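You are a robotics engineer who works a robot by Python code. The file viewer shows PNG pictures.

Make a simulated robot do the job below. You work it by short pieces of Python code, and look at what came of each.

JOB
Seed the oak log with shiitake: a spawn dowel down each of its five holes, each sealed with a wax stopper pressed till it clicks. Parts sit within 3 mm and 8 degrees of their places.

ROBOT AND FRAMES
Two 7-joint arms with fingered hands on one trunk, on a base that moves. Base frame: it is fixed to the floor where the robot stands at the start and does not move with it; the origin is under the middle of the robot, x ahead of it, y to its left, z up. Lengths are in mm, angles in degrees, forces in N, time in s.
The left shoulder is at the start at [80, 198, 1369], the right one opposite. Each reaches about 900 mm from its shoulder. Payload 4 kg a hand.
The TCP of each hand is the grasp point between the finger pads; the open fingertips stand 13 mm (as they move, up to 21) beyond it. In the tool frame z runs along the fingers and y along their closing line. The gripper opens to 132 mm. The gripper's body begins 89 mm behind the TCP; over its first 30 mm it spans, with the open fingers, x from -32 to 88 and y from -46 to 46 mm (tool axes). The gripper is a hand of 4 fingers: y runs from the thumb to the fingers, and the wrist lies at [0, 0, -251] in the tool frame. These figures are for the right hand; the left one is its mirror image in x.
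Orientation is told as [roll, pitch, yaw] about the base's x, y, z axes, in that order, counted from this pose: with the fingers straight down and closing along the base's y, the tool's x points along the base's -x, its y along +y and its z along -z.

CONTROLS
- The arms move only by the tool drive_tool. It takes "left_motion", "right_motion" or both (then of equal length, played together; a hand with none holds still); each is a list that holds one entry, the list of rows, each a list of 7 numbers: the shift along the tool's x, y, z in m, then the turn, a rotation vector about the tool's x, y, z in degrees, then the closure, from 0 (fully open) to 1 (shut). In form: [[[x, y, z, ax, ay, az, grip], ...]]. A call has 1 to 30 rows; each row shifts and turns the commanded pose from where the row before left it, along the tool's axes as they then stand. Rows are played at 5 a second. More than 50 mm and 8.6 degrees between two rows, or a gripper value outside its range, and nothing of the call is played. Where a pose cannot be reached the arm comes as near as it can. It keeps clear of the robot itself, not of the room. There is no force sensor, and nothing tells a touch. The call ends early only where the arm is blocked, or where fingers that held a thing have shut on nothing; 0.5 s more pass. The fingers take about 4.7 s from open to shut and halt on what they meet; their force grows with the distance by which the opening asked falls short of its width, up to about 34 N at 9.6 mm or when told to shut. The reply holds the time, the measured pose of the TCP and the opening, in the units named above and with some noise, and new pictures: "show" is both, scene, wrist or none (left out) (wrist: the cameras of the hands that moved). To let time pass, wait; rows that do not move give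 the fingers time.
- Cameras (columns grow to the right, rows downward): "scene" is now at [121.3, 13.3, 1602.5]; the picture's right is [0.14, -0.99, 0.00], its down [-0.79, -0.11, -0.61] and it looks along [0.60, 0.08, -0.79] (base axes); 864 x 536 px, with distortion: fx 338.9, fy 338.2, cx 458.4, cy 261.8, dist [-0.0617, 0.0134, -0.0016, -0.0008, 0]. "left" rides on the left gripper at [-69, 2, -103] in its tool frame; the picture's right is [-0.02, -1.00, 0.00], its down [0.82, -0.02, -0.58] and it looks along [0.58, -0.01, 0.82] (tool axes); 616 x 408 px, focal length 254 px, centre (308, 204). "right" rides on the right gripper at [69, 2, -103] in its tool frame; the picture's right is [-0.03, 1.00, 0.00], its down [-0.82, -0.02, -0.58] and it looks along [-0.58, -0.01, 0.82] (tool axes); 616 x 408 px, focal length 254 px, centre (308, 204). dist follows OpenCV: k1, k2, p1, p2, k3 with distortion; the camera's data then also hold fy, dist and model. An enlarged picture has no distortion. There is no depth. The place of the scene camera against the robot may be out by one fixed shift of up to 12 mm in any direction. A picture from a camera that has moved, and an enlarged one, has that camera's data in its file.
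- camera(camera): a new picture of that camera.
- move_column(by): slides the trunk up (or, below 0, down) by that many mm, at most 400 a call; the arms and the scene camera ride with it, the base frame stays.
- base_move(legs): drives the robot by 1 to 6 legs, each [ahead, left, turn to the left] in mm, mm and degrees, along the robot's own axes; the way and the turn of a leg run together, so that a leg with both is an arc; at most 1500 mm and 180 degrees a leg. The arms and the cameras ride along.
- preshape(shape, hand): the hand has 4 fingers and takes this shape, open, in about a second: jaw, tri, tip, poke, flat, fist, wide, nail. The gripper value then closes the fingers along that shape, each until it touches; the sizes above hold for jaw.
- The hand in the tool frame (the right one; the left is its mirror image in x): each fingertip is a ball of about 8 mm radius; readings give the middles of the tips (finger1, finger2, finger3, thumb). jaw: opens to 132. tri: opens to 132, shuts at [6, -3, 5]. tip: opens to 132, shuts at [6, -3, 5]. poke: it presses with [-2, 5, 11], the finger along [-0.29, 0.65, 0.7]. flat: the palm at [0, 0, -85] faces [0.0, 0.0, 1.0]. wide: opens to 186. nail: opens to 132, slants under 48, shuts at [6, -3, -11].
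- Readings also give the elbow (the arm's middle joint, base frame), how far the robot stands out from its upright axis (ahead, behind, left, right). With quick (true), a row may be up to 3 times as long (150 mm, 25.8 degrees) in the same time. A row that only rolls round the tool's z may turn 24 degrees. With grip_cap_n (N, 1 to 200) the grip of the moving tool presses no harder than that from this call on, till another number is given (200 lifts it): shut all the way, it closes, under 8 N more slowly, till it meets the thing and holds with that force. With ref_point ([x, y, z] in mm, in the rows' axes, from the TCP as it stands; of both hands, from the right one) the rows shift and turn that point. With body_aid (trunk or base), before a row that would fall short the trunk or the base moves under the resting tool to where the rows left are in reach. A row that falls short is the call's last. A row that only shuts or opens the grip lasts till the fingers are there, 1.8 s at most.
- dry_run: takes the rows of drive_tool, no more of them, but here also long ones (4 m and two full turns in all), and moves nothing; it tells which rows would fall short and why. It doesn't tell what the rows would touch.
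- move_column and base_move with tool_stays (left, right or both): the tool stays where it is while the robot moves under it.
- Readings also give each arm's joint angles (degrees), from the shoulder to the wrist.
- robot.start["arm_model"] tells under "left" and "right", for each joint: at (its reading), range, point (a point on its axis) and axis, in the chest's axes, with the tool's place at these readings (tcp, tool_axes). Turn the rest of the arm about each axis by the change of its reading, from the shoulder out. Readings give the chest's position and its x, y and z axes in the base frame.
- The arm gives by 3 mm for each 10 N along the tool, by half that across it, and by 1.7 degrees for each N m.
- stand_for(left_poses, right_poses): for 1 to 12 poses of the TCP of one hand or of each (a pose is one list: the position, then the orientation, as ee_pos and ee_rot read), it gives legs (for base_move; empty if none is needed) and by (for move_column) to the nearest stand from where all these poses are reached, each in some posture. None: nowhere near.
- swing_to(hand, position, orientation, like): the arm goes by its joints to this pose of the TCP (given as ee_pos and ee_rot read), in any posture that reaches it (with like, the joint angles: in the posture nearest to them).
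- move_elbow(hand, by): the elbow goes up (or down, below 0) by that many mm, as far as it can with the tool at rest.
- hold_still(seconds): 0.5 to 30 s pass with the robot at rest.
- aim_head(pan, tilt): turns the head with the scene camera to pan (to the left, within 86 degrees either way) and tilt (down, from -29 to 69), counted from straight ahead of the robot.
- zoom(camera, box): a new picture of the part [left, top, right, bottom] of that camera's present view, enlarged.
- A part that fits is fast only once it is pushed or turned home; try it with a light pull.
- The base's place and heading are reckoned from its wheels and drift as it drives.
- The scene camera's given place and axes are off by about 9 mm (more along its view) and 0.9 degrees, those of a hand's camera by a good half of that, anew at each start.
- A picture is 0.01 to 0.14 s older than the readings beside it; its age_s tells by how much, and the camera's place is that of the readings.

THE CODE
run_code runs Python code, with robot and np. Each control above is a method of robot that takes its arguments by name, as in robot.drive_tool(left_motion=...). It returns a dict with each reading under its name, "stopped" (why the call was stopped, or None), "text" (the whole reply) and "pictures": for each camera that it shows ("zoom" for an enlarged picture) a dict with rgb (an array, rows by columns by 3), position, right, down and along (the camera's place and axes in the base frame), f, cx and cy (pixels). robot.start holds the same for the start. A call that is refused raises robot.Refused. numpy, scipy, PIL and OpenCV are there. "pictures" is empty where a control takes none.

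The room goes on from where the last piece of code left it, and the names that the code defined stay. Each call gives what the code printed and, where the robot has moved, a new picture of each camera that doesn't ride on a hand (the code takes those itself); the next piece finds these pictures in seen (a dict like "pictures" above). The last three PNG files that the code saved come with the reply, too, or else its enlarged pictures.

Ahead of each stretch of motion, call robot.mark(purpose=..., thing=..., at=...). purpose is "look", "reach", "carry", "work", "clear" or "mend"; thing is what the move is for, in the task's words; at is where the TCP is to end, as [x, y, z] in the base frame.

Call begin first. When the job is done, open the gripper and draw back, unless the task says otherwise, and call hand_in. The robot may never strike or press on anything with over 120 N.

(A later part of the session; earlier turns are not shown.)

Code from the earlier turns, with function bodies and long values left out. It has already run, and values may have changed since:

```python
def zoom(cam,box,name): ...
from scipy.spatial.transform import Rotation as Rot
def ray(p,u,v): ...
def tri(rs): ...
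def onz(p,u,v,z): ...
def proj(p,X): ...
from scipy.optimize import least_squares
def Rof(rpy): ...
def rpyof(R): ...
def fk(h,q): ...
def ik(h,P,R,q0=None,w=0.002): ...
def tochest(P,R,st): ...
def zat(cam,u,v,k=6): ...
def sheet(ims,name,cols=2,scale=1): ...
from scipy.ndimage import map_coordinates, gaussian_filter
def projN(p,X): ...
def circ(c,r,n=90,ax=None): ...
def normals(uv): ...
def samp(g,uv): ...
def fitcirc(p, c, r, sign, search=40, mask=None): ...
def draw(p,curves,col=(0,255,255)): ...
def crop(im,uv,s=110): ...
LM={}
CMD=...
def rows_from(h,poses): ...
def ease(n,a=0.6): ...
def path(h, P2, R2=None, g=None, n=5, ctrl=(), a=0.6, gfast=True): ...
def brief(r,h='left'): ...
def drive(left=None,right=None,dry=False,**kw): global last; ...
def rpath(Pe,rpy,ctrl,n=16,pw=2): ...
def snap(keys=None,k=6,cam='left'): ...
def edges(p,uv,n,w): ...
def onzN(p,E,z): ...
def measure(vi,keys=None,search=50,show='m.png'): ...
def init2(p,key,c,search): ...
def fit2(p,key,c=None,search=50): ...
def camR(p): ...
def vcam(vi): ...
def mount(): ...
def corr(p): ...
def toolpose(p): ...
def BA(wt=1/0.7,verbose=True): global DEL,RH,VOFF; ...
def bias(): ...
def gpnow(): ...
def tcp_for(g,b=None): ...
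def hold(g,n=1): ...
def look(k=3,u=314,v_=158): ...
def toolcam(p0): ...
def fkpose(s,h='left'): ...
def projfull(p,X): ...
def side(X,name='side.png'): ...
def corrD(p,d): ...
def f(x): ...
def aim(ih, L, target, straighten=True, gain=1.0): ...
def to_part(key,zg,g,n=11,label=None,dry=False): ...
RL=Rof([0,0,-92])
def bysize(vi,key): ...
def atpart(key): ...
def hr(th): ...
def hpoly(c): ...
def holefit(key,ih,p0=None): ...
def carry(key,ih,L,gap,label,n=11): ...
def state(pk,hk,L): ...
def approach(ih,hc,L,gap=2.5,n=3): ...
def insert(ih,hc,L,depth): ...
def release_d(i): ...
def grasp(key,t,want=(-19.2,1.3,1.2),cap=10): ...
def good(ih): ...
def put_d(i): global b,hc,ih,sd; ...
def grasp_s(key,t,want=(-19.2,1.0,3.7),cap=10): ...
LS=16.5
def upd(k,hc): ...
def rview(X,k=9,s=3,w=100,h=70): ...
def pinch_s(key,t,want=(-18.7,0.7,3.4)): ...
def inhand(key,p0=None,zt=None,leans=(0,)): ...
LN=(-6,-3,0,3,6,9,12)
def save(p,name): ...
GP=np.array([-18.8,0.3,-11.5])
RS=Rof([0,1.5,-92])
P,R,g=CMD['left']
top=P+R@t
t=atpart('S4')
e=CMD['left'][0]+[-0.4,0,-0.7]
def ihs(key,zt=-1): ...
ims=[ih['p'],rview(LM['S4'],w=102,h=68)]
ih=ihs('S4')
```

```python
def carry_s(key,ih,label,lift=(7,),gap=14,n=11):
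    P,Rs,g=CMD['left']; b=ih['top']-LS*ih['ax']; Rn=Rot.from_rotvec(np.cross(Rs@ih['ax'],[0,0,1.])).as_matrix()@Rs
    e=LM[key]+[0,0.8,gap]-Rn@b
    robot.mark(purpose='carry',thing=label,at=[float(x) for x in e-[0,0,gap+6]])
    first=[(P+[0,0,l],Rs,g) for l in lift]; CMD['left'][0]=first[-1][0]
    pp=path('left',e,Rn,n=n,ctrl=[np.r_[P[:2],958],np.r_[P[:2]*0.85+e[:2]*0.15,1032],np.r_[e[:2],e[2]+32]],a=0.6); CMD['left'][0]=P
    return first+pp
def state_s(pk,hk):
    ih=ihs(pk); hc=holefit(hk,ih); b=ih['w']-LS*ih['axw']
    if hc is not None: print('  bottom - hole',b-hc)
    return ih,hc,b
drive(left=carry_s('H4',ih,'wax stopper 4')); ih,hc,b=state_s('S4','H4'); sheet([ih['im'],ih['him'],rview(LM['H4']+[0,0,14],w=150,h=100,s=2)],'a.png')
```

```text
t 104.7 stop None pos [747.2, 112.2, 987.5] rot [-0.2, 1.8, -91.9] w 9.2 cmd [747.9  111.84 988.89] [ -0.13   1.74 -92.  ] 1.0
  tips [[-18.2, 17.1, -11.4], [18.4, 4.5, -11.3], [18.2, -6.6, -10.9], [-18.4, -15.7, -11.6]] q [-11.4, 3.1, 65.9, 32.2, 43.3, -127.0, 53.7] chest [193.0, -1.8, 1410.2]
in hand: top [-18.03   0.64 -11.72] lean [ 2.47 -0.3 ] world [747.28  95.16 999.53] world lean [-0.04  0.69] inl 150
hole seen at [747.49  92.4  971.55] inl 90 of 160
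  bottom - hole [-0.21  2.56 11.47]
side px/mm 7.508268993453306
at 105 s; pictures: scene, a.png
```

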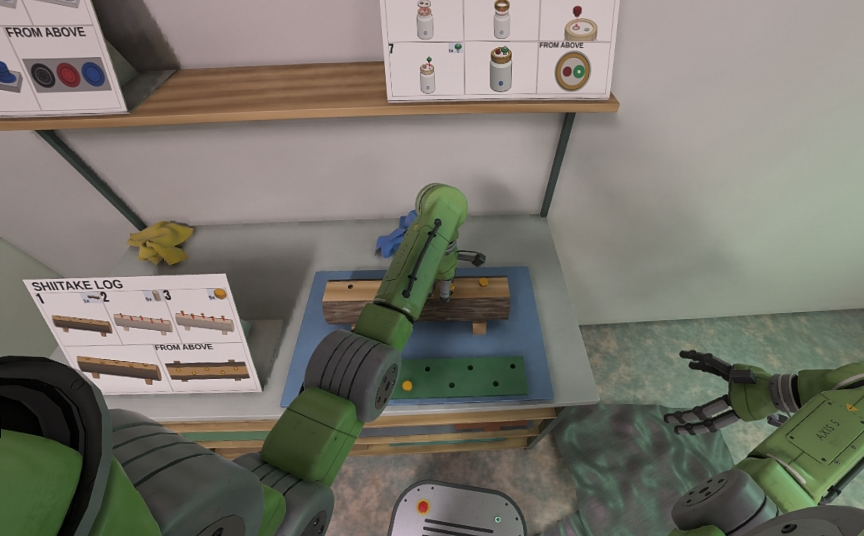

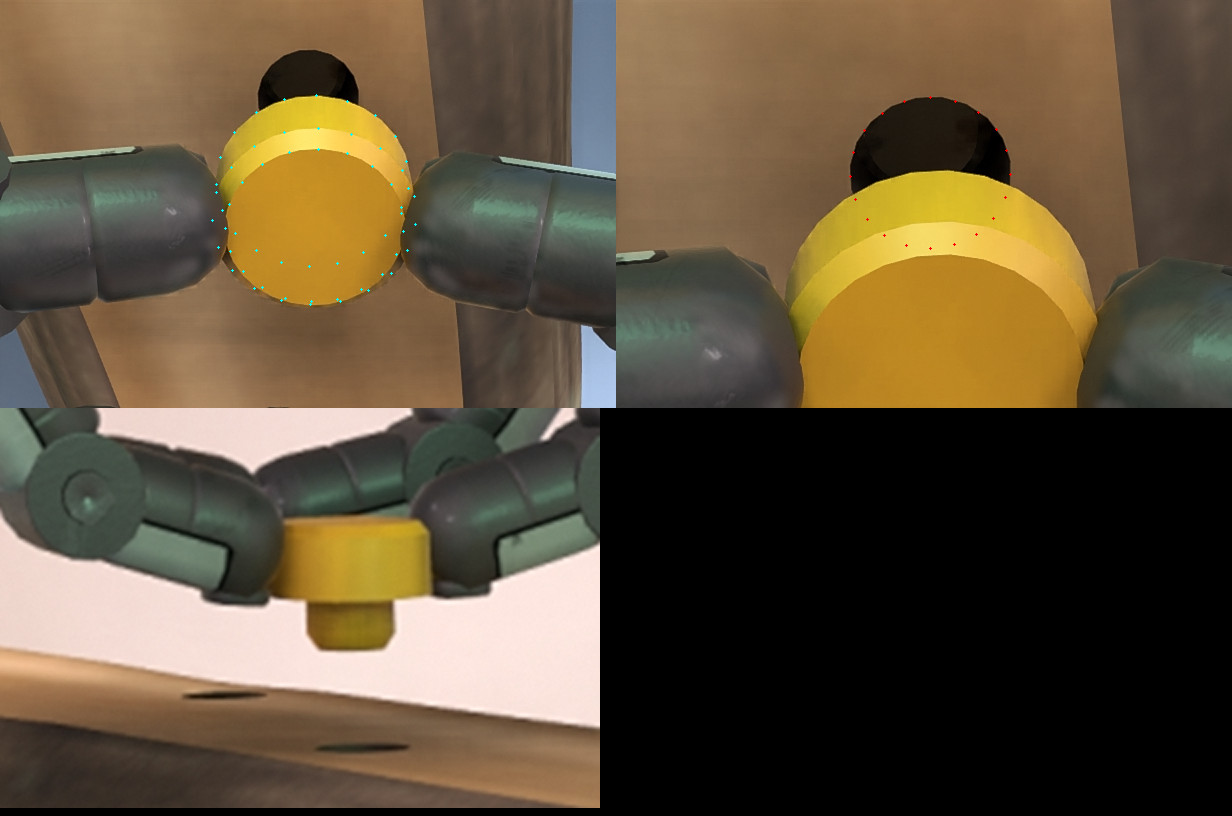

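```python
import io,contextlib
def ihs(key,zts=(-1.5,-2.2,-0.8)):
    p0=zat('left',312,170,3.8); out=[]
    for zt in zts:
        with contextlib.redirect_stdout(io.StringIO()) as s: r=inhand(key,p0=p0,zt=zt,leans=(-4,-1,2,5,8))
        out.append((r['inl'],s.getvalue(),r))
        if r['inl']>=175: break
    b=max(out,key=lambda x:x[0]); print(b[1],end=''); return b[2]
ih,hc,b=state_s('S4','H4'); upd('H4',hc)
approach(ih,hc+[0,0.3,0],LS,gap=2.8,n=3)
ih=ihs('S4'); b=ih['w']-LS*ih['axw']; print('bottom-hole',b-LM['H4']); sheet([ih['im'],rview(LM['H4']+[0,0,8])],'a.png')
```

```text
in hand: top [-18.02   0.64 -11.69] lean [ 2.47 -0.28] world [747.28  95.17 999.5 ] world lean [-0.03  0.69] inl 151
hole seen at [747.49  92.4  971.55] inl 90 of 160
  bottom - hole [-0.21  2.57 11.45]
bottom now [747.28  94.97 983.  ] target [747.49  92.7  974.35] bias [-0.68  1.71 -0.53]
t 105.8 stop None pos [749.3, 110.6, 980.4] rot [-0.1, 1.8, -91.9] w 9.2 cmd [748.11 109.57 980.24] [ -0.13   1.74 -92.  ] 1.0
  tips [[-18.2, 17.1, -11.4], [18.4, 4.5, -11.3], [18.2, -6.6, -10.9], [-18.4, -15.7, -11.6]] q [-11.5, 3.4, 64.5, 32.4, 42.3, -125.4, 52.9] chest [193.0, -1.8, 1410.2]
in hand: top [-17.99   0.64 -11.64] lean [ 2.44 -0.25] world [749.56  93.33 992.01] world lean [-0.09  0.7 ] inl 147
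bottom-hole [1.74 0.95 4.48]
side px/mm 11.226860862200155
at 106 s; pictures: scene, a.png
```

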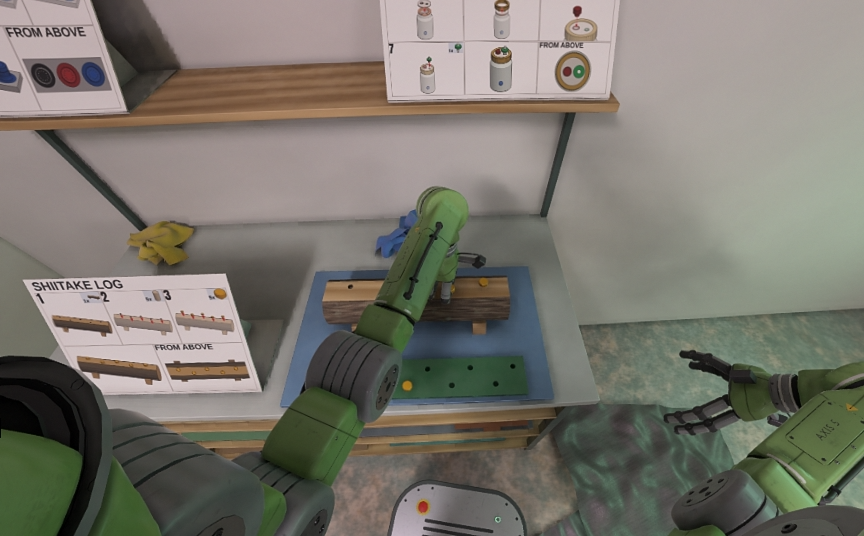

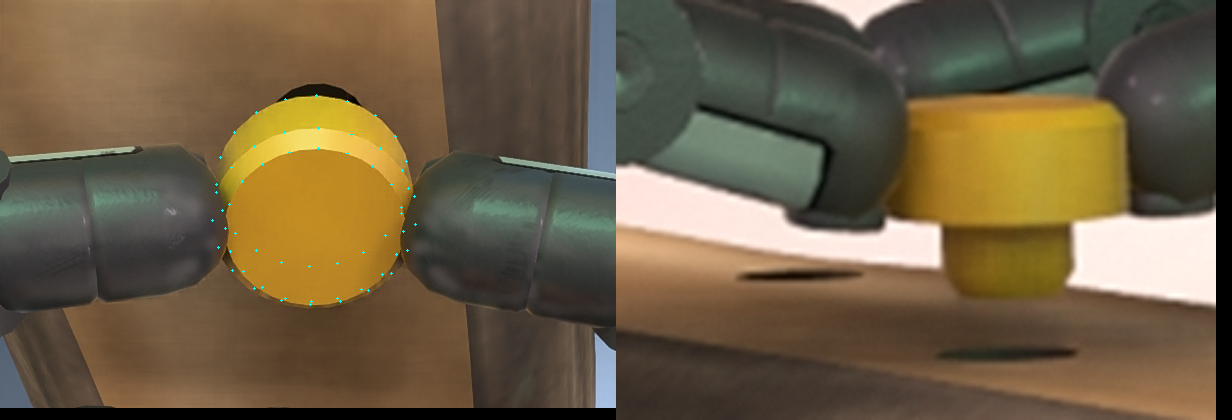

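```python
def setih(ih,top,lean):
    ax=np.r_[np.radians(lean),-1.]; ax/=np.linalg.norm(ax); P,R=toolpose(ih['p']); ih.update(top=np.array(top,float),ax=ax,w=P+R@np.array(top),axw=R@ax); return ih
def rimfit(key,ih,z):
    full=robot.camera(camera='left')['pictures']['left']; u=projN(corr(full),LM[key])[0]; p0=zat('left',u[0],u[1],6); p=corr(p0)
    g=gaussian_filter(p['rgb'].astype(float).mean(2),0.9); c=np.r_[LM[key][:2],z]
    for it,w in enumerate([30,6]):
        uv=projN(p,hpoly(c)); n=normals(projN(p,circ(c,6.47,160))); ts=np.arange(-w,w+.01,0.1)
        Pp=uv[:,None]+ts[None,:,None]*n[:,None]; d=samp(g,Pp+0.75*n[:,None])-samp(g,Pp-0.75*n[:,None]); i=d.argmax(1); E=Pp[np.arange(len(i)),i]
        ok=(n[:,1]<-0.4)&(samp(g,E-3*n)<0.55*samp(g,E+3*n))&(i>0)&(i<len(ts)-1)
        if ok.sum()<8: print('rim not seen'); return None
        s=least_squares(lambda x:((projN(p,hpoly(np.r_[x,z]))-E)*n).sum(1)[ok],c[:2],loss='cauchy',f_scale=2 if it==0 else .6); c[:2]=s.x
    print('rim gives',c,ok.sum()); return c
ih=setih(ih,[-18.54,0.67,-13.0],[1.74,-0.2]); b=ih['w']-LS*ih['axw']
hc=rimfit('H4',ih,b[2]-5.3); print(b-hc)
if np.hypot(*(b-hc)[:2])<1.6:
    insert(ih,hc,LS,5.2); ih=ihs('S4'); sheet([ih['p'],rview(LM['H4']+[0,0,8])],'a.png')
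```

```text
rim gives [748.84  91.86 971.55] 45
[0.76 0.88 5.3 ]
bottom now [749.6   92.74 976.85] target [748.84  91.86 966.35] bias [1.43 2.11 0.68]
t 106.8 stop None pos [749.3, 109.6, 969.7] rot [-0.1, 1.8, -91.9] w 9.2 cmd [747.51 108.87 969.74] [ -0.13   1.74 -92.  ] 1.0
  tips [[-18.2, 17.1, -11.4], [18.4, 4.5, -11.3], [18.2, -6.6, -10.9], [-18.4, -15.7, -11.6]] q [-11.8, 3.9, 62.8, 32.4, 41.1, -123.5, 52.0] chest [192.7, -1.3, 1410.2]
in hand: top [-18.09   0.37 -13.04] lean [-1.42 -0.29] world [748.94  90.5  981.31] world lean [-0.26 -3.16] inl 181
side px/mm 11.232891874550093
at 107 s; pictures: scene, a.png
```

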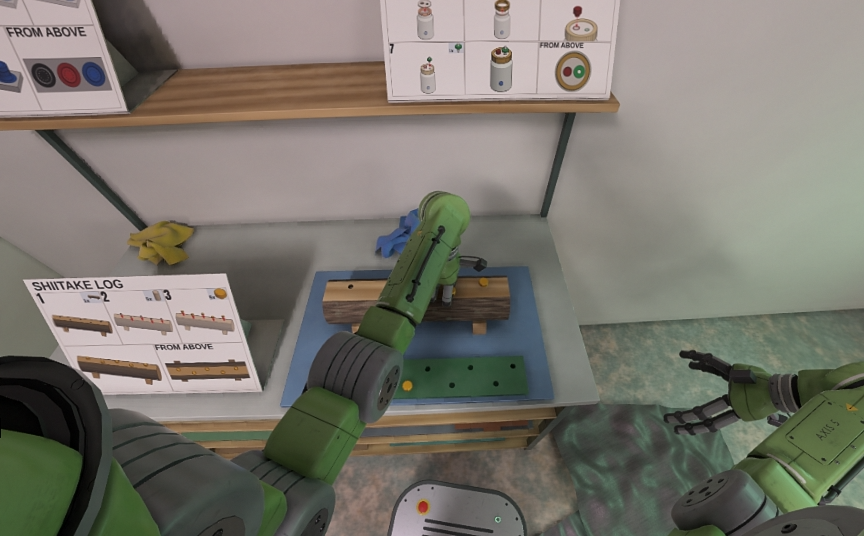

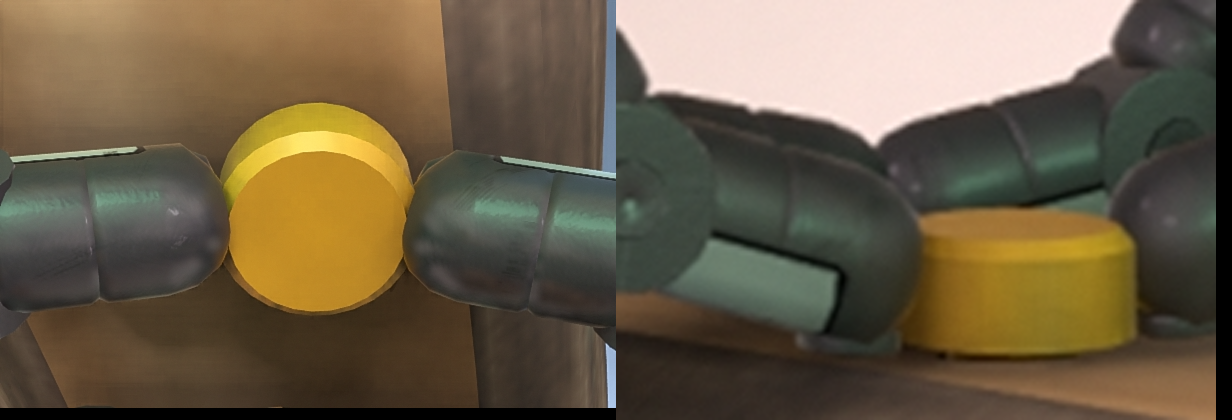

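```python
def press_s(i,dxy=(0,0),extra=0.0):
    P,R,g=CMD['left']; P=P.copy(); Q=P+np.r_[dxy,0]
    robot.mark(purpose='work',thing='wax stopper %d (press home)'%i,at=[float(x) for x in Q+[0,0,8]])
    rows=[(P,R,0.79),(P+[0,0,1],R,0.79)]+[(Q+[0,0,z],R,g_) for z,g_ in [(6,0.79),(12,0.79),(14,0.84),(14.3,0.97),(14.1,0.97),(13.6,0.97),(12.6,0.97),(10.5,0.97),(7.5,0.97),(4.5,0.97),(1.8-extra/2,0.97),(-extra,0.97)]]
    drive(left=rows); p=look(3.8,312,170); print('give',toolpose(p)[0]-CMD['left'][0]); return P,Q,p
P4,Q4,p=press_s(4,(-0.3,0.8)); sheet([p,rview(LM['H4']+[0,0,8])],'a.png')
```

```text
t 112.1 stop None pos [748.1, 110.1, 975.7] rot [0.3, 1.5, -92.1] w 5.6 cmd [747.21 109.67 969.74] [ -0.13   1.74 -92.  ] 0.97
  tips [[-17.9, 10.4, -12.2], [17.8, 10.4, -10.3], [18.3, -8.8, -10.5], [-18.3, -9.1, -12.3]] q [-11.5, 3.5, 63.9, 32.3, 41.7, -123.9, 52.0] chest [190.9, -1.4, 1409.5]
give [1.18 1.96 7.12]
side px/mm 10.960766084673622
at 112 s; pictures: scene, a.png
```

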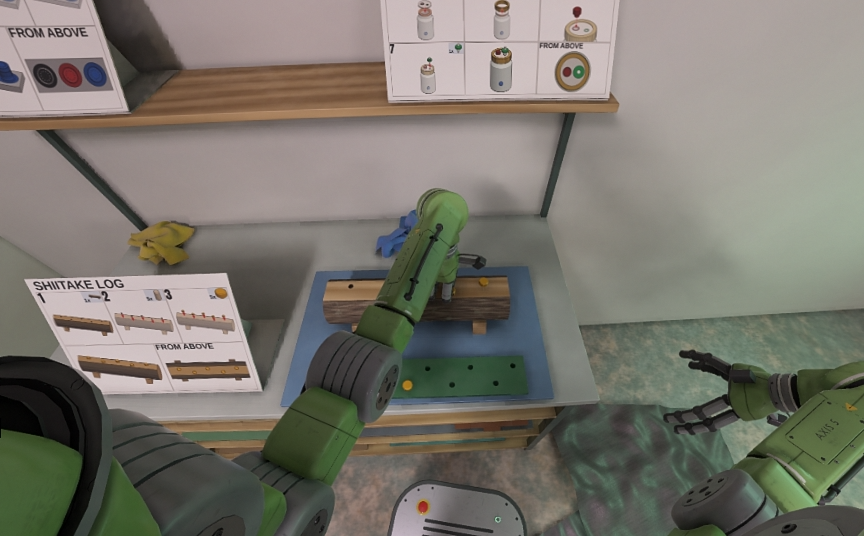

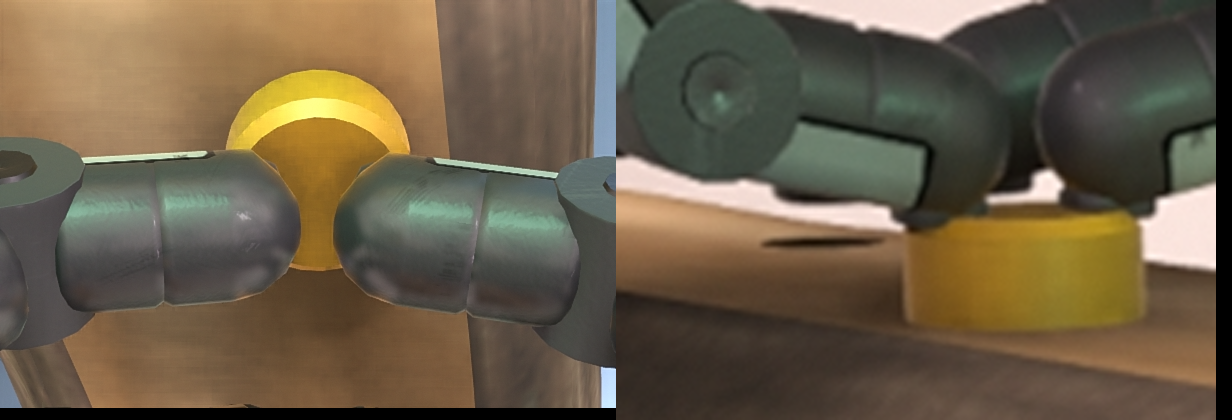

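```python
def pull_s(i,Q):
    _,R,g=CMD['left']; k='S%d'%i; LM[k]=LM['H%d'%i]+[0,0,9.7]
    robot.mark(purpose='work',thing='wax stopper %d (light pull)'%i,at=[float(x) for x in Q+[0,0,2]])
    rows=[(Q+[0,0,z],R,g_) for z,g_ in [(5,0.97),(10.5,0.97),(12.5,0.785),(12.8,0.785),(12.6,0.785),(12.2,0.785),(11.5,0.785),(8.5,0.785),(3.5,0.785),(0,0.785),(-1.2,0.785),(-1.2,1.0)]]
    drive(left=rows,grip_cap_n=5); a=ihs(k); ims=[a['p'],rview(LM['H%d'%i]+[0,0,8],h=68)]
    drive(left=[(Q+[0,0,z],R,1.0) for z in (0.4,2.0)]); b_=ihs(k,zts=(-1,0.5,2)); print('give',toolpose(b_['p'])[0]-CMD['left'][0])
    sheet(ims+[b_['p'],rview(LM['H%d'%i]+[0,0,8],h=68)],'pull.png')
pull_s(4,Q4+[-0.4,-0.3,0])
```

```text
t 116.4 stop None pos [747.9, 108.2, 969.1] rot [-0.1, 1.8, -92.0] w 9.6 cmd [746.81 109.37 968.54] [ -0.13   1.74 -92.  ] 1.0
  tips [[-17.3, 16.4, -10.1], [18.3, 5.5, -11.6], [17.2, -6.2, -11.5], [-17.3, -15.5, -11.3]] q [-11.8, 3.5, 63.2, 32.1, 40.9, -122.9, 51.7] chest [193.9, -1.8, 1409.8]
in hand: top [-16.76   0.47 -13.13] lean [ 2.09 -0.27] world [749.2   91.87 980.74] world lean [-0.24  0.45] inl 174
side px/mm 11.063021574423404
t 117.1 stop None pos [748.1, 108.8, 969.5] rot [-0.2, 1.9, -92.0] w 8.5 cmd [746.81 109.37 971.74] [ -0.13   1.74 -92.  ] 1.0
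  tips [[-17.3, 16.4, -10.1], [18.3, 5.5, -11.6], [17.2, -6.2, -11.5], [-17.3, -15.5, -11.3]] q [-11.7, 3.3, 63.6, 32.0, 41.0, -123.3, 51.9] chest [193.2, -1.9, 1410.4]
in hand: top [-17.14   0.72 -11.95] lean [ 2.23 -0.28] world [748.01  92.35 980.2 ] world lean [-0.07  0.45] inl 173
give [ 1.06  0.5  -2.95]
side px/mm 10.991742685258375
at 117 s; pictures: scene, pull.png
```

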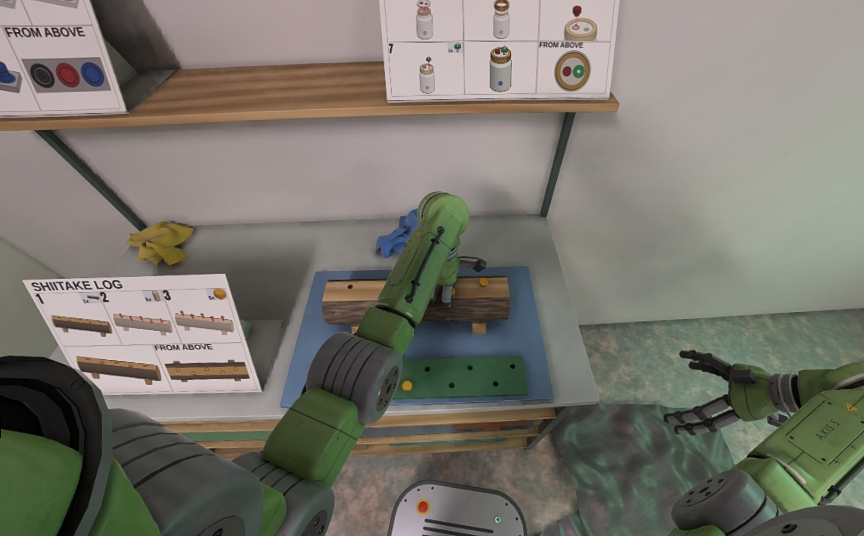

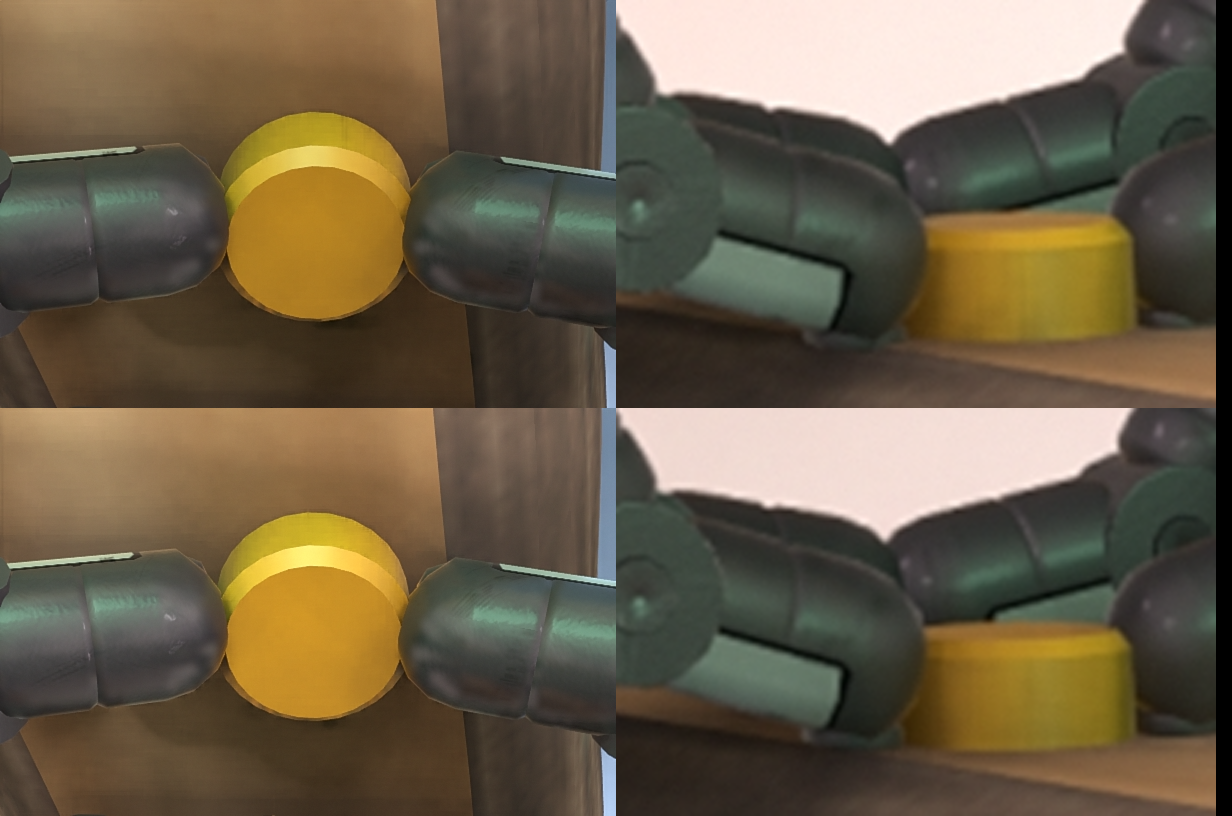

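```python
def to_stopper(i,n=12):
    key='S%d'%i; P,R,g=CMD['left']; P=P.copy()
    robot.mark(purpose='clear',thing='wax stopper %d'%(i+1),at=[float(x) for x in P]); drive(left=hold(0.755))
    e=np.r_[LM[key][:2],885.3]-RS@GP-np.array([0.8,0.3,0])
    robot.mark(purpose='reach',thing='wax stopper %d'%i,at=[float(x) for x in e-[0,0,3]])
    drive(left=path('left',e,RS,g=0.755,n=n,ctrl=[np.r_[P[:2]*0.95+e[:2]*0.05,1018],np.r_[e[:2]*0.9+P[:2]*0.1,1028],np.r_[e[:2],920]],a=0.85))
    t=atpart(key); save(look(3.4,312,170),'a.png'); return t
LM['S3']=np.array([545.2,158.2,884.3])
t=to_stopper(3)
```

```text
t 118.6 stop None pos [746.8, 110.1, 970.0] rot [-0.1, 1.8, -92.0] w 32.1 cmd [746.81 109.37 971.74] [ -0.13   1.74 -92.  ] 0.755
  tips [[-17.8, 24.3, -10.9], [18.4, 23.8, -10.8], [18.3, -23.8, -10.5], [-17.8, -24.5, -11.1]] q [-11.7, 3.3, 63.8, 32.1, 41.1, -123.4, 51.9] chest [192.5, -1.6, 1409.6]
t 121.4 stop None pos [545.6, 178.7, 871.4] rot [-0.1, 1.8, -92.1] w 32.6 cmd [544.77 176.99 874.3 ] [  0.    1.5 -92. ] 0.755
  tips [[-17.8, 24.3, -10.9], [18.4, 23.8, -10.8], [18.3, -23.8, -10.5], [-17.8, -24.5, -11.1]] q [-5.9, -48.6, 70.8, 68.9, 34.5, -111.1, 39.5] chest [192.5, -1.5, 1407.2]
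view 21 ['S3']
21 S3 [544.35 156.9  884.3 ] r 9.38 10.89 sc 0.96 inl 0.90 
part top in tool (by size) [-20.22   0.24 -11.79] gp [544.45 158.67 883.44] bias [ 0.05  0.77 -1.86]
at 121 s; pictures: scene, a.png
```

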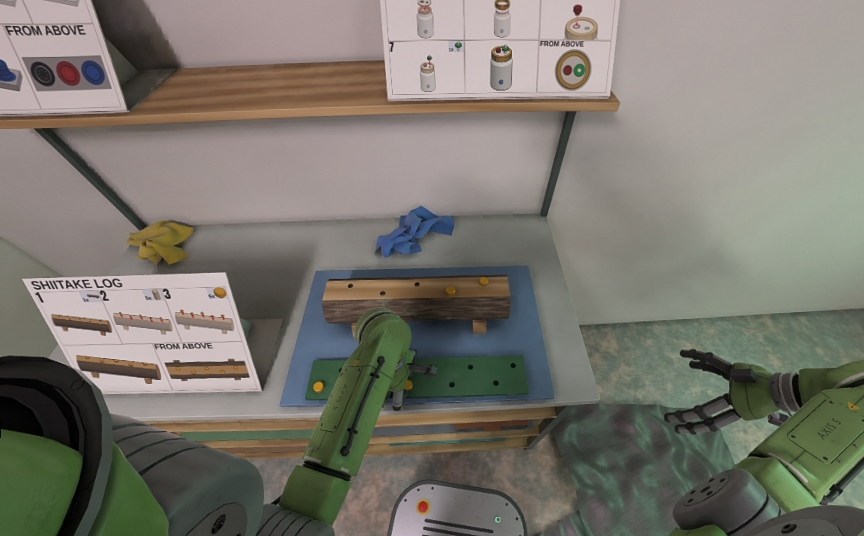

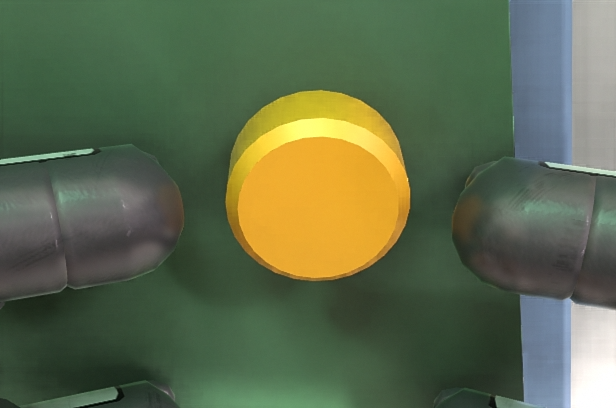

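```python
def pick_s(i,t,want=(-18.6,0.5,-14.4)):
    k='S%d'%i; P,R,g=CMD['left']; e=P+R@(np.array(t)-want)
    drive(left=[(np.r_[e[:2],P[2]*0.7+e[2]*0.3],R,0.79),(e,R,0.79),(e,R,1.0)],grip_cap_n=5)
    a=ihs(k); ims=[a['p']]; ih=a
    ok=a['top'][2]<-12.5 and abs(a['top'][0]+18.4)<2.5
    if ok:
        robot.mark(purpose='carry',thing='wax stopper %d'%i,at=[float(x) for x in LM['H%d'%i]+[0,0,10]-RS@GP])
        drive(left=path('left',CMD['left'][0]+[0,0,5.5],n=2)); ih=ihs(k); ims.append(ih['p'])
    sheet(ims,'g.png'); return ih,ok and ih['top'][2]<-12.1 and np.hypot(*ih['axw'][:2])<0.09
ih,ok=pick_s(3,t); ihl=ih
if ok:
    drive(left=carry_s('H3',ih,'wax stopper 3')); ih,hc,b=state_s('S3','H3'); sheet([ih['im'],ih['him'],rview(LM['H3']+[0,0,14],w=100,h=68,s=3)],'a.png')
```

```text
t 123.5 stop None pos [544.6, 175.5, 871.1] rot [-0.1, 1.7, -92.1] w 9.2 cmd [544.45 175.46 871.64] [  0.    1.5 -92. ] 1.0
  tips [[-17.3, 19.1, -11.1], [18.0, 6.7, -10.9], [18.6, -6.4, -12.1], [-18.8, -15.8, -11.6]] q [-6.3, -48.8, 70.7, 68.9, 34.4, -110.8, 39.8] chest [192.3, -1.6, 1407.2]
in hand: top [-17.86   1.65 -12.68] lean [ 1.9  -0.46] world [544.93 158.33 883.62] world lean [-0.38  0.41] inl 175
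t 124.2 stop None pos [543.5, 174.9, 877.2] rot [0.0, 1.8, -92.1] w 8.5 cmd [544.45 175.46 877.14] [  0.    1.5 -92. ] 1.0
  tips [[-17.3, 19.1, -11.1], [18.0, 6.7, -10.9], [18.6, -6.4, -12.1], [-18.8, -15.8, -11.6]] q [-6.4, -49.5, 71.6, 69.4, 34.9, -111.8, 40.4] chest [192.5, -1.5, 1407.2]
in hand: top [-17.89   1.72 -12.29] lean [ 2.02 -1.17] world [544.81 158.19 889.15] world lean [-1.09  0.42] inl 174
t 127.1 stop None pos [757.3, 194.6, 989.5] rot [-1.4, 2.0, -91.9] w 8.4 cmd [755.35 193.94 989.81] [ -1.17   2.02 -92.04] 1.0
  tips [[-17.3, 19.1, -11.1], [18.0, 6.7, -10.9], [18.6, -6.4, -12.1], [-18.8, -15.8, -11.6]] q [-1.8, 4.5, 67.2, 28.5, 42.9, -126.7, 44.0] chest [193.6, -1.2, 1407.4]
in hand: top [-17.87   1.73 -12.2 ] lean [ 2.05 -1.69] world [758.3  178.06 999.9 ] world lean [-0.28  0.12] inl 168
hole seen at [756.91 176.43 971.16] inl 84 of 160
  bottom - hole [ 1.48  1.6  12.24]
side px/mm 10.053128194600928
at 127 s; pictures: scene, g.png, a.png
```

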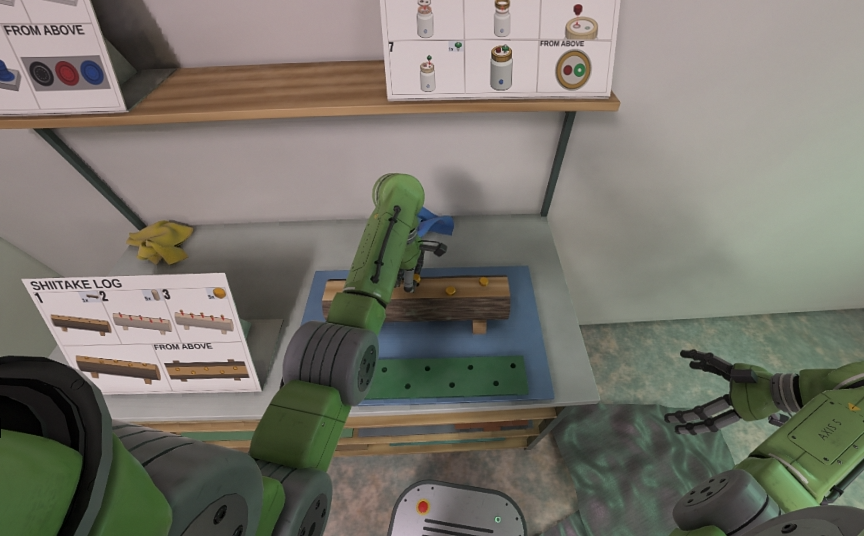

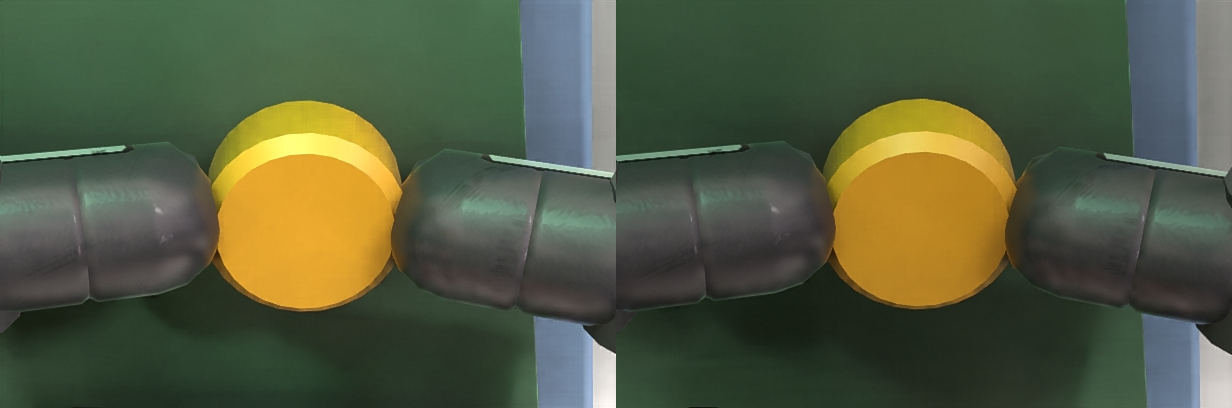

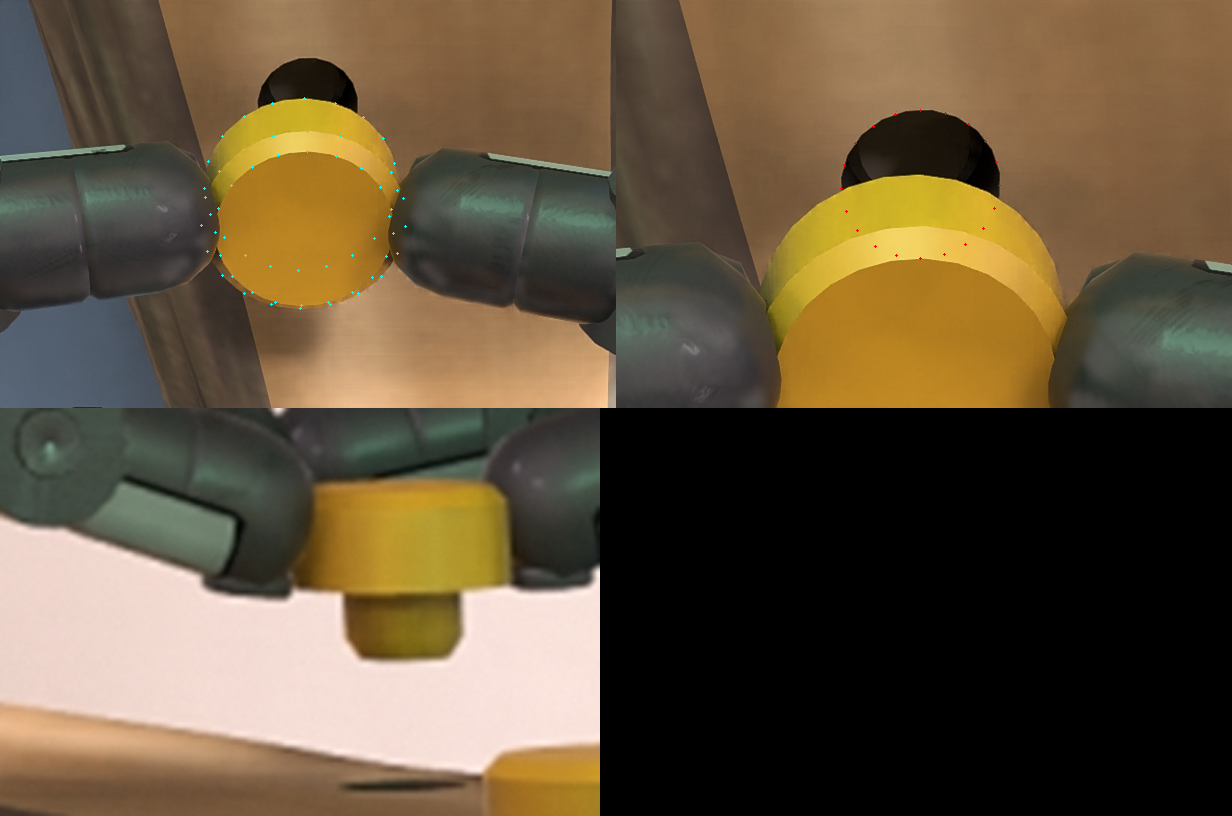

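```python
def put_s(i):
    global ih,hc,b
    pk,hk='S%d'%i,'H%d'%i; upd(hk,hc); top,lean=ih['top'],np.degrees(ih['ax'][:2])
    approach(ih,hc+[0,0.3,0],LS,gap=4.8,n=3)
    ih=setih(ihs(pk),top,lean); b=ih['w']-LS*ih['axw']; ims=[ih['p'],rview(LM[hk]+[0,0,8],h=68)]
    gap=0.5*(4.8+b[2]-LM[hk][2]); h2=rimfit(hk,ih,b[2]-gap); print('by pose',b-LM[hk],'by rim',None if h2 is None else b-h2)
    hc=LM[hk].copy() if h2 is None else h2; done=False
    if np.hypot(*(b-hc)[:2])<1.9:
        insert(ih,hc,LS,5.2); ih=ihs(pk); ims+=[ih['p'],rview(LM[hk]+[0,0,8],h=68)]; done=True
    sheet(ims,'a.png'); return done
put_s(3)
```

```text
bottom now [758.39 178.03 983.4 ] target [756.91 176.73 975.96] bias [ 1.56  2.45 -1.44]
t 128.2 stop None pos [754.4, 195.5, 982.0] rot [-1.3, 2.0, -92.0] w 8.4 cmd [753.87 192.65 982.37] [ -1.17   2.02 -92.04] 1.0
  tips [[-17.3, 19.1, -11.1], [18.0, 6.7, -10.9], [18.6, -6.4, -12.1], [-18.8, -15.8, -11.6]] q [-1.8, 3.9, 66.8, 29.1, 42.3, -125.7, 43.4] chest [193.7, -1.3, 1407.4]
in hand: top [-17.88   1.73 -12.21] lean [ 2.01 -1.71] world [755.41 176.3  994.57] world lean [-0.33  0.12] inl 177
side px/mm 9.810954749205317
rim gives [755.79 174.88 972.12] 56
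by pose [-1.23  1.07  7.08] by rim [-0.29  1.39  5.94]
bottom now [755.5  176.26 978.06] target [755.79 174.88 966.92] bias [0.16 1.98 0.66]
t 129.4 stop None pos [754.6, 191.9, 969.6] rot [-1.2, 2.0, -91.8] w 8.8 cmd [754.1  191.54 971.24] [ -1.17   2.02 -92.04] 1.0
  tips [[-17.3, 19.1, -11.1], [18.0, 6.7, -10.9], [18.6, -6.4, -12.1], [-18.8, -15.8, -11.6]] q [-2.0, 4.2, 64.8, 29.3, 41.0, -123.6, 42.4] chest [193.5, -1.1, 1407.4]
in hand: top [-17.79   2.06 -12.87] lean [1.73 0.72] world [757.39 174.7  983.05] world lean [ 1.94 -0.27] inl 176
side px/mm 9.811199233188745
at 129 s; pictures: scene, a.png
```

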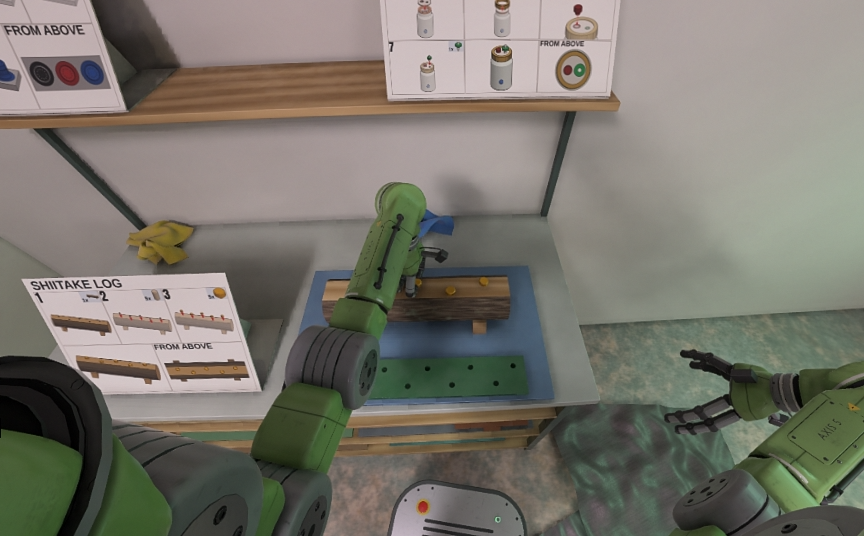

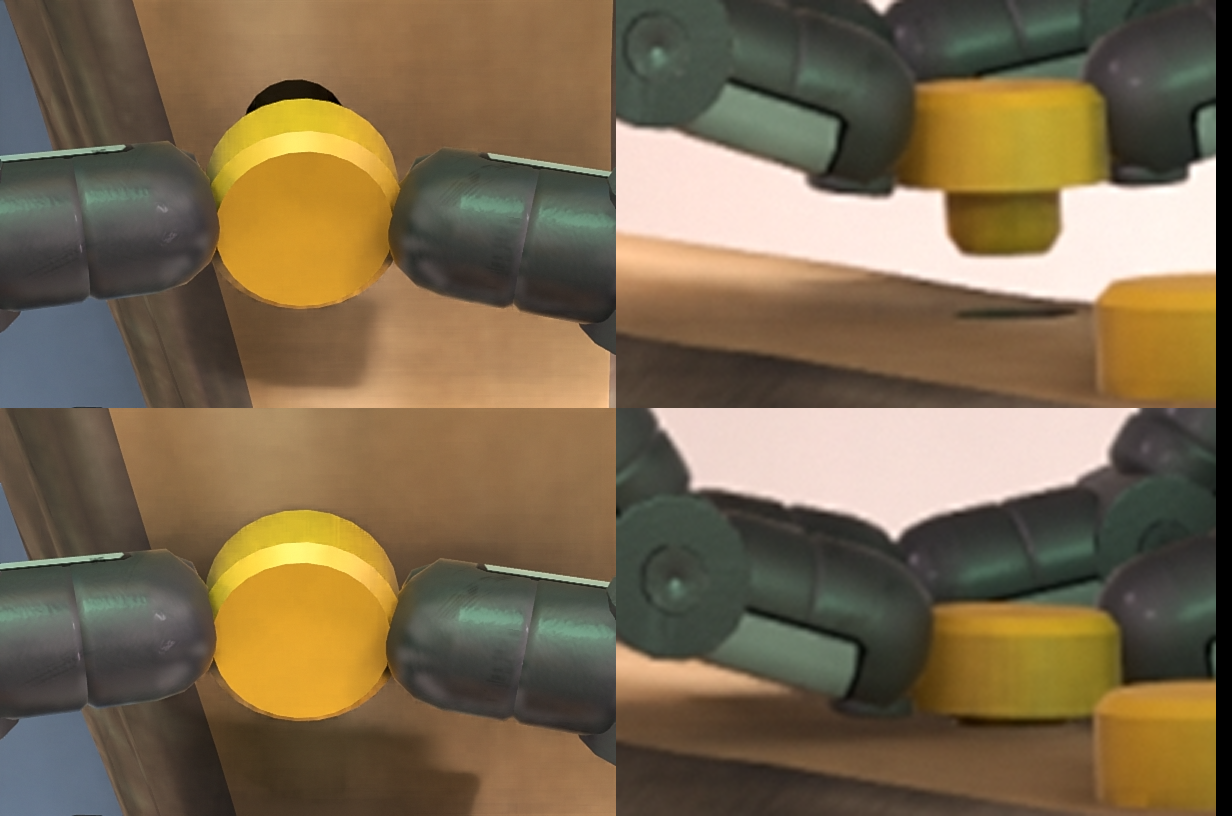

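```python
def press_s(i,ih,extra=0.8):
    P,R,g=CMD['left']; P=P.copy(); c=P+R@(ih['top']-12*ih['ax'])+[0,0,12]; Q=c-RS@np.array([-18.2,0.4,-13.0])
    robot.mark(purpose='work',thing='wax stopper %d (press home)'%i,at=[float(x) for x in Q+[0,0,8]])
    rows=[(P,R,0.79),(P+[0,0,1],R,0.79)]+[(Q+[0,0,z],RS,g_) for z,g_ in [(6,0.79),(12,0.79),(14,0.84),(14.3,0.97),(14.1,0.97),(13.6,0.97),(12.6,0.97),(10.5,0.97),(7.5,0.97),(4.5,0.97),(1.8-extra/2,0.97),(-extra,0.97)]]
    drive(left=rows); p=look(3.8,312,170); print('give',toolpose(p)[0]-CMD['left'][0]); sheet([p,rview(LM['H%d'%i]+[0,0,8],h=68)],'press.png'); return Q
Q=press_s(3,ih,extra=1.3)
```

```text
t 134.4 stop None pos [757.4, 191.7, 977.6] rot [0.3, 1.3, -92.0] w 5.1 cmd [755.63 191.85 969.61] [ -0.    1.5 -92. ] 0.97
  tips [[-18.5, 8.2, -12.2], [17.6, 9.3, -10.1], [18.2, -9.9, -11.0], [-18.2, -10.3, -12.4]] q [-1.5, 3.3, 65.8, 30.3, 41.3, -122.7, 41.4] chest [188.9, -0.7, 1407.4]
give [1.73 0.8  7.74]
side px/mm 9.785529740993445
at 134 s; pictures: scene, press.png
```

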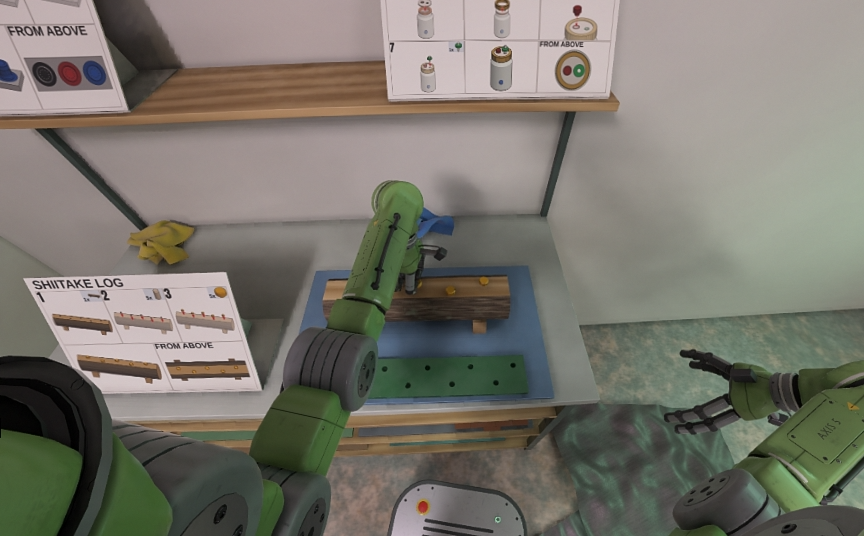

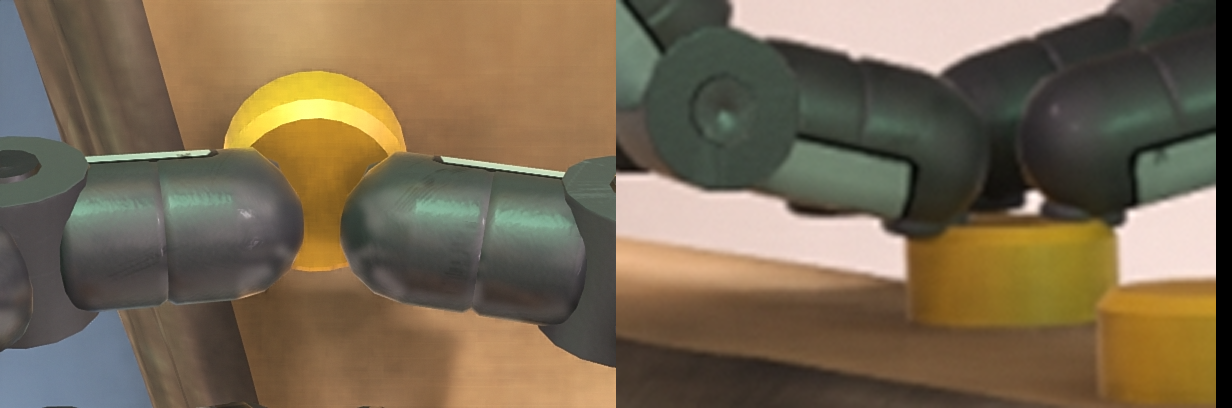

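```python
pull_s(3,Q+[-0.5,0,-0.4])
```

```text
t 138.6 stop None pos [753.4, 192.6, 968.4] rot [0.0, 1.6, -92.0] w 8.3 cmd [755.13 191.85 969.31] [ -0.    1.5 -92. ] 1.0
  tips [[-19.0, 18.2, -11.4], [18.2, 5.4, -11.6], [18.6, -6.0, -11.9], [-17.6, -14.3, -11.0]] q [-1.9, 2.2, 65.9, 30.5, 40.6, -122.1, 41.4] chest [192.9, -0.6, 1406.8]
in hand: top [-16.69   2.81 -12.34] lean [ 1.88 -0.08] world [756.55 174.25 980.8 ] world lean [-0.04  0.38] inl 177
side px/mm 10.007499644588199
t 139.2 stop None pos [754.0, 191.5, 970.3] rot [-0.1, 1.7, -91.9] w 7.5 cmd [755.13 191.85 972.51] [ -0.    1.5 -92. ] 1.0
  tips [[-17.9, 19.1, -10.7], [18.2, 5.4, -11.6], [18.6, -6.0, -11.9], [-18.4, -15.3, -10.1]] q [-1.9, 2.1, 66.3, 30.5, 40.7, -122.5, 41.6] chest [193.6, -1.2, 1406.9]
in hand: top [-16.81   2.95 -10.88] lean [ 1.99 -0.1 ] world [756.35 174.95 981.56] world lean [-0.08  0.38] inl 177
give [-1.14  0.31 -1.35]
side px/mm 9.81283759644388
at 139 s; pictures: scene, pull.png
```

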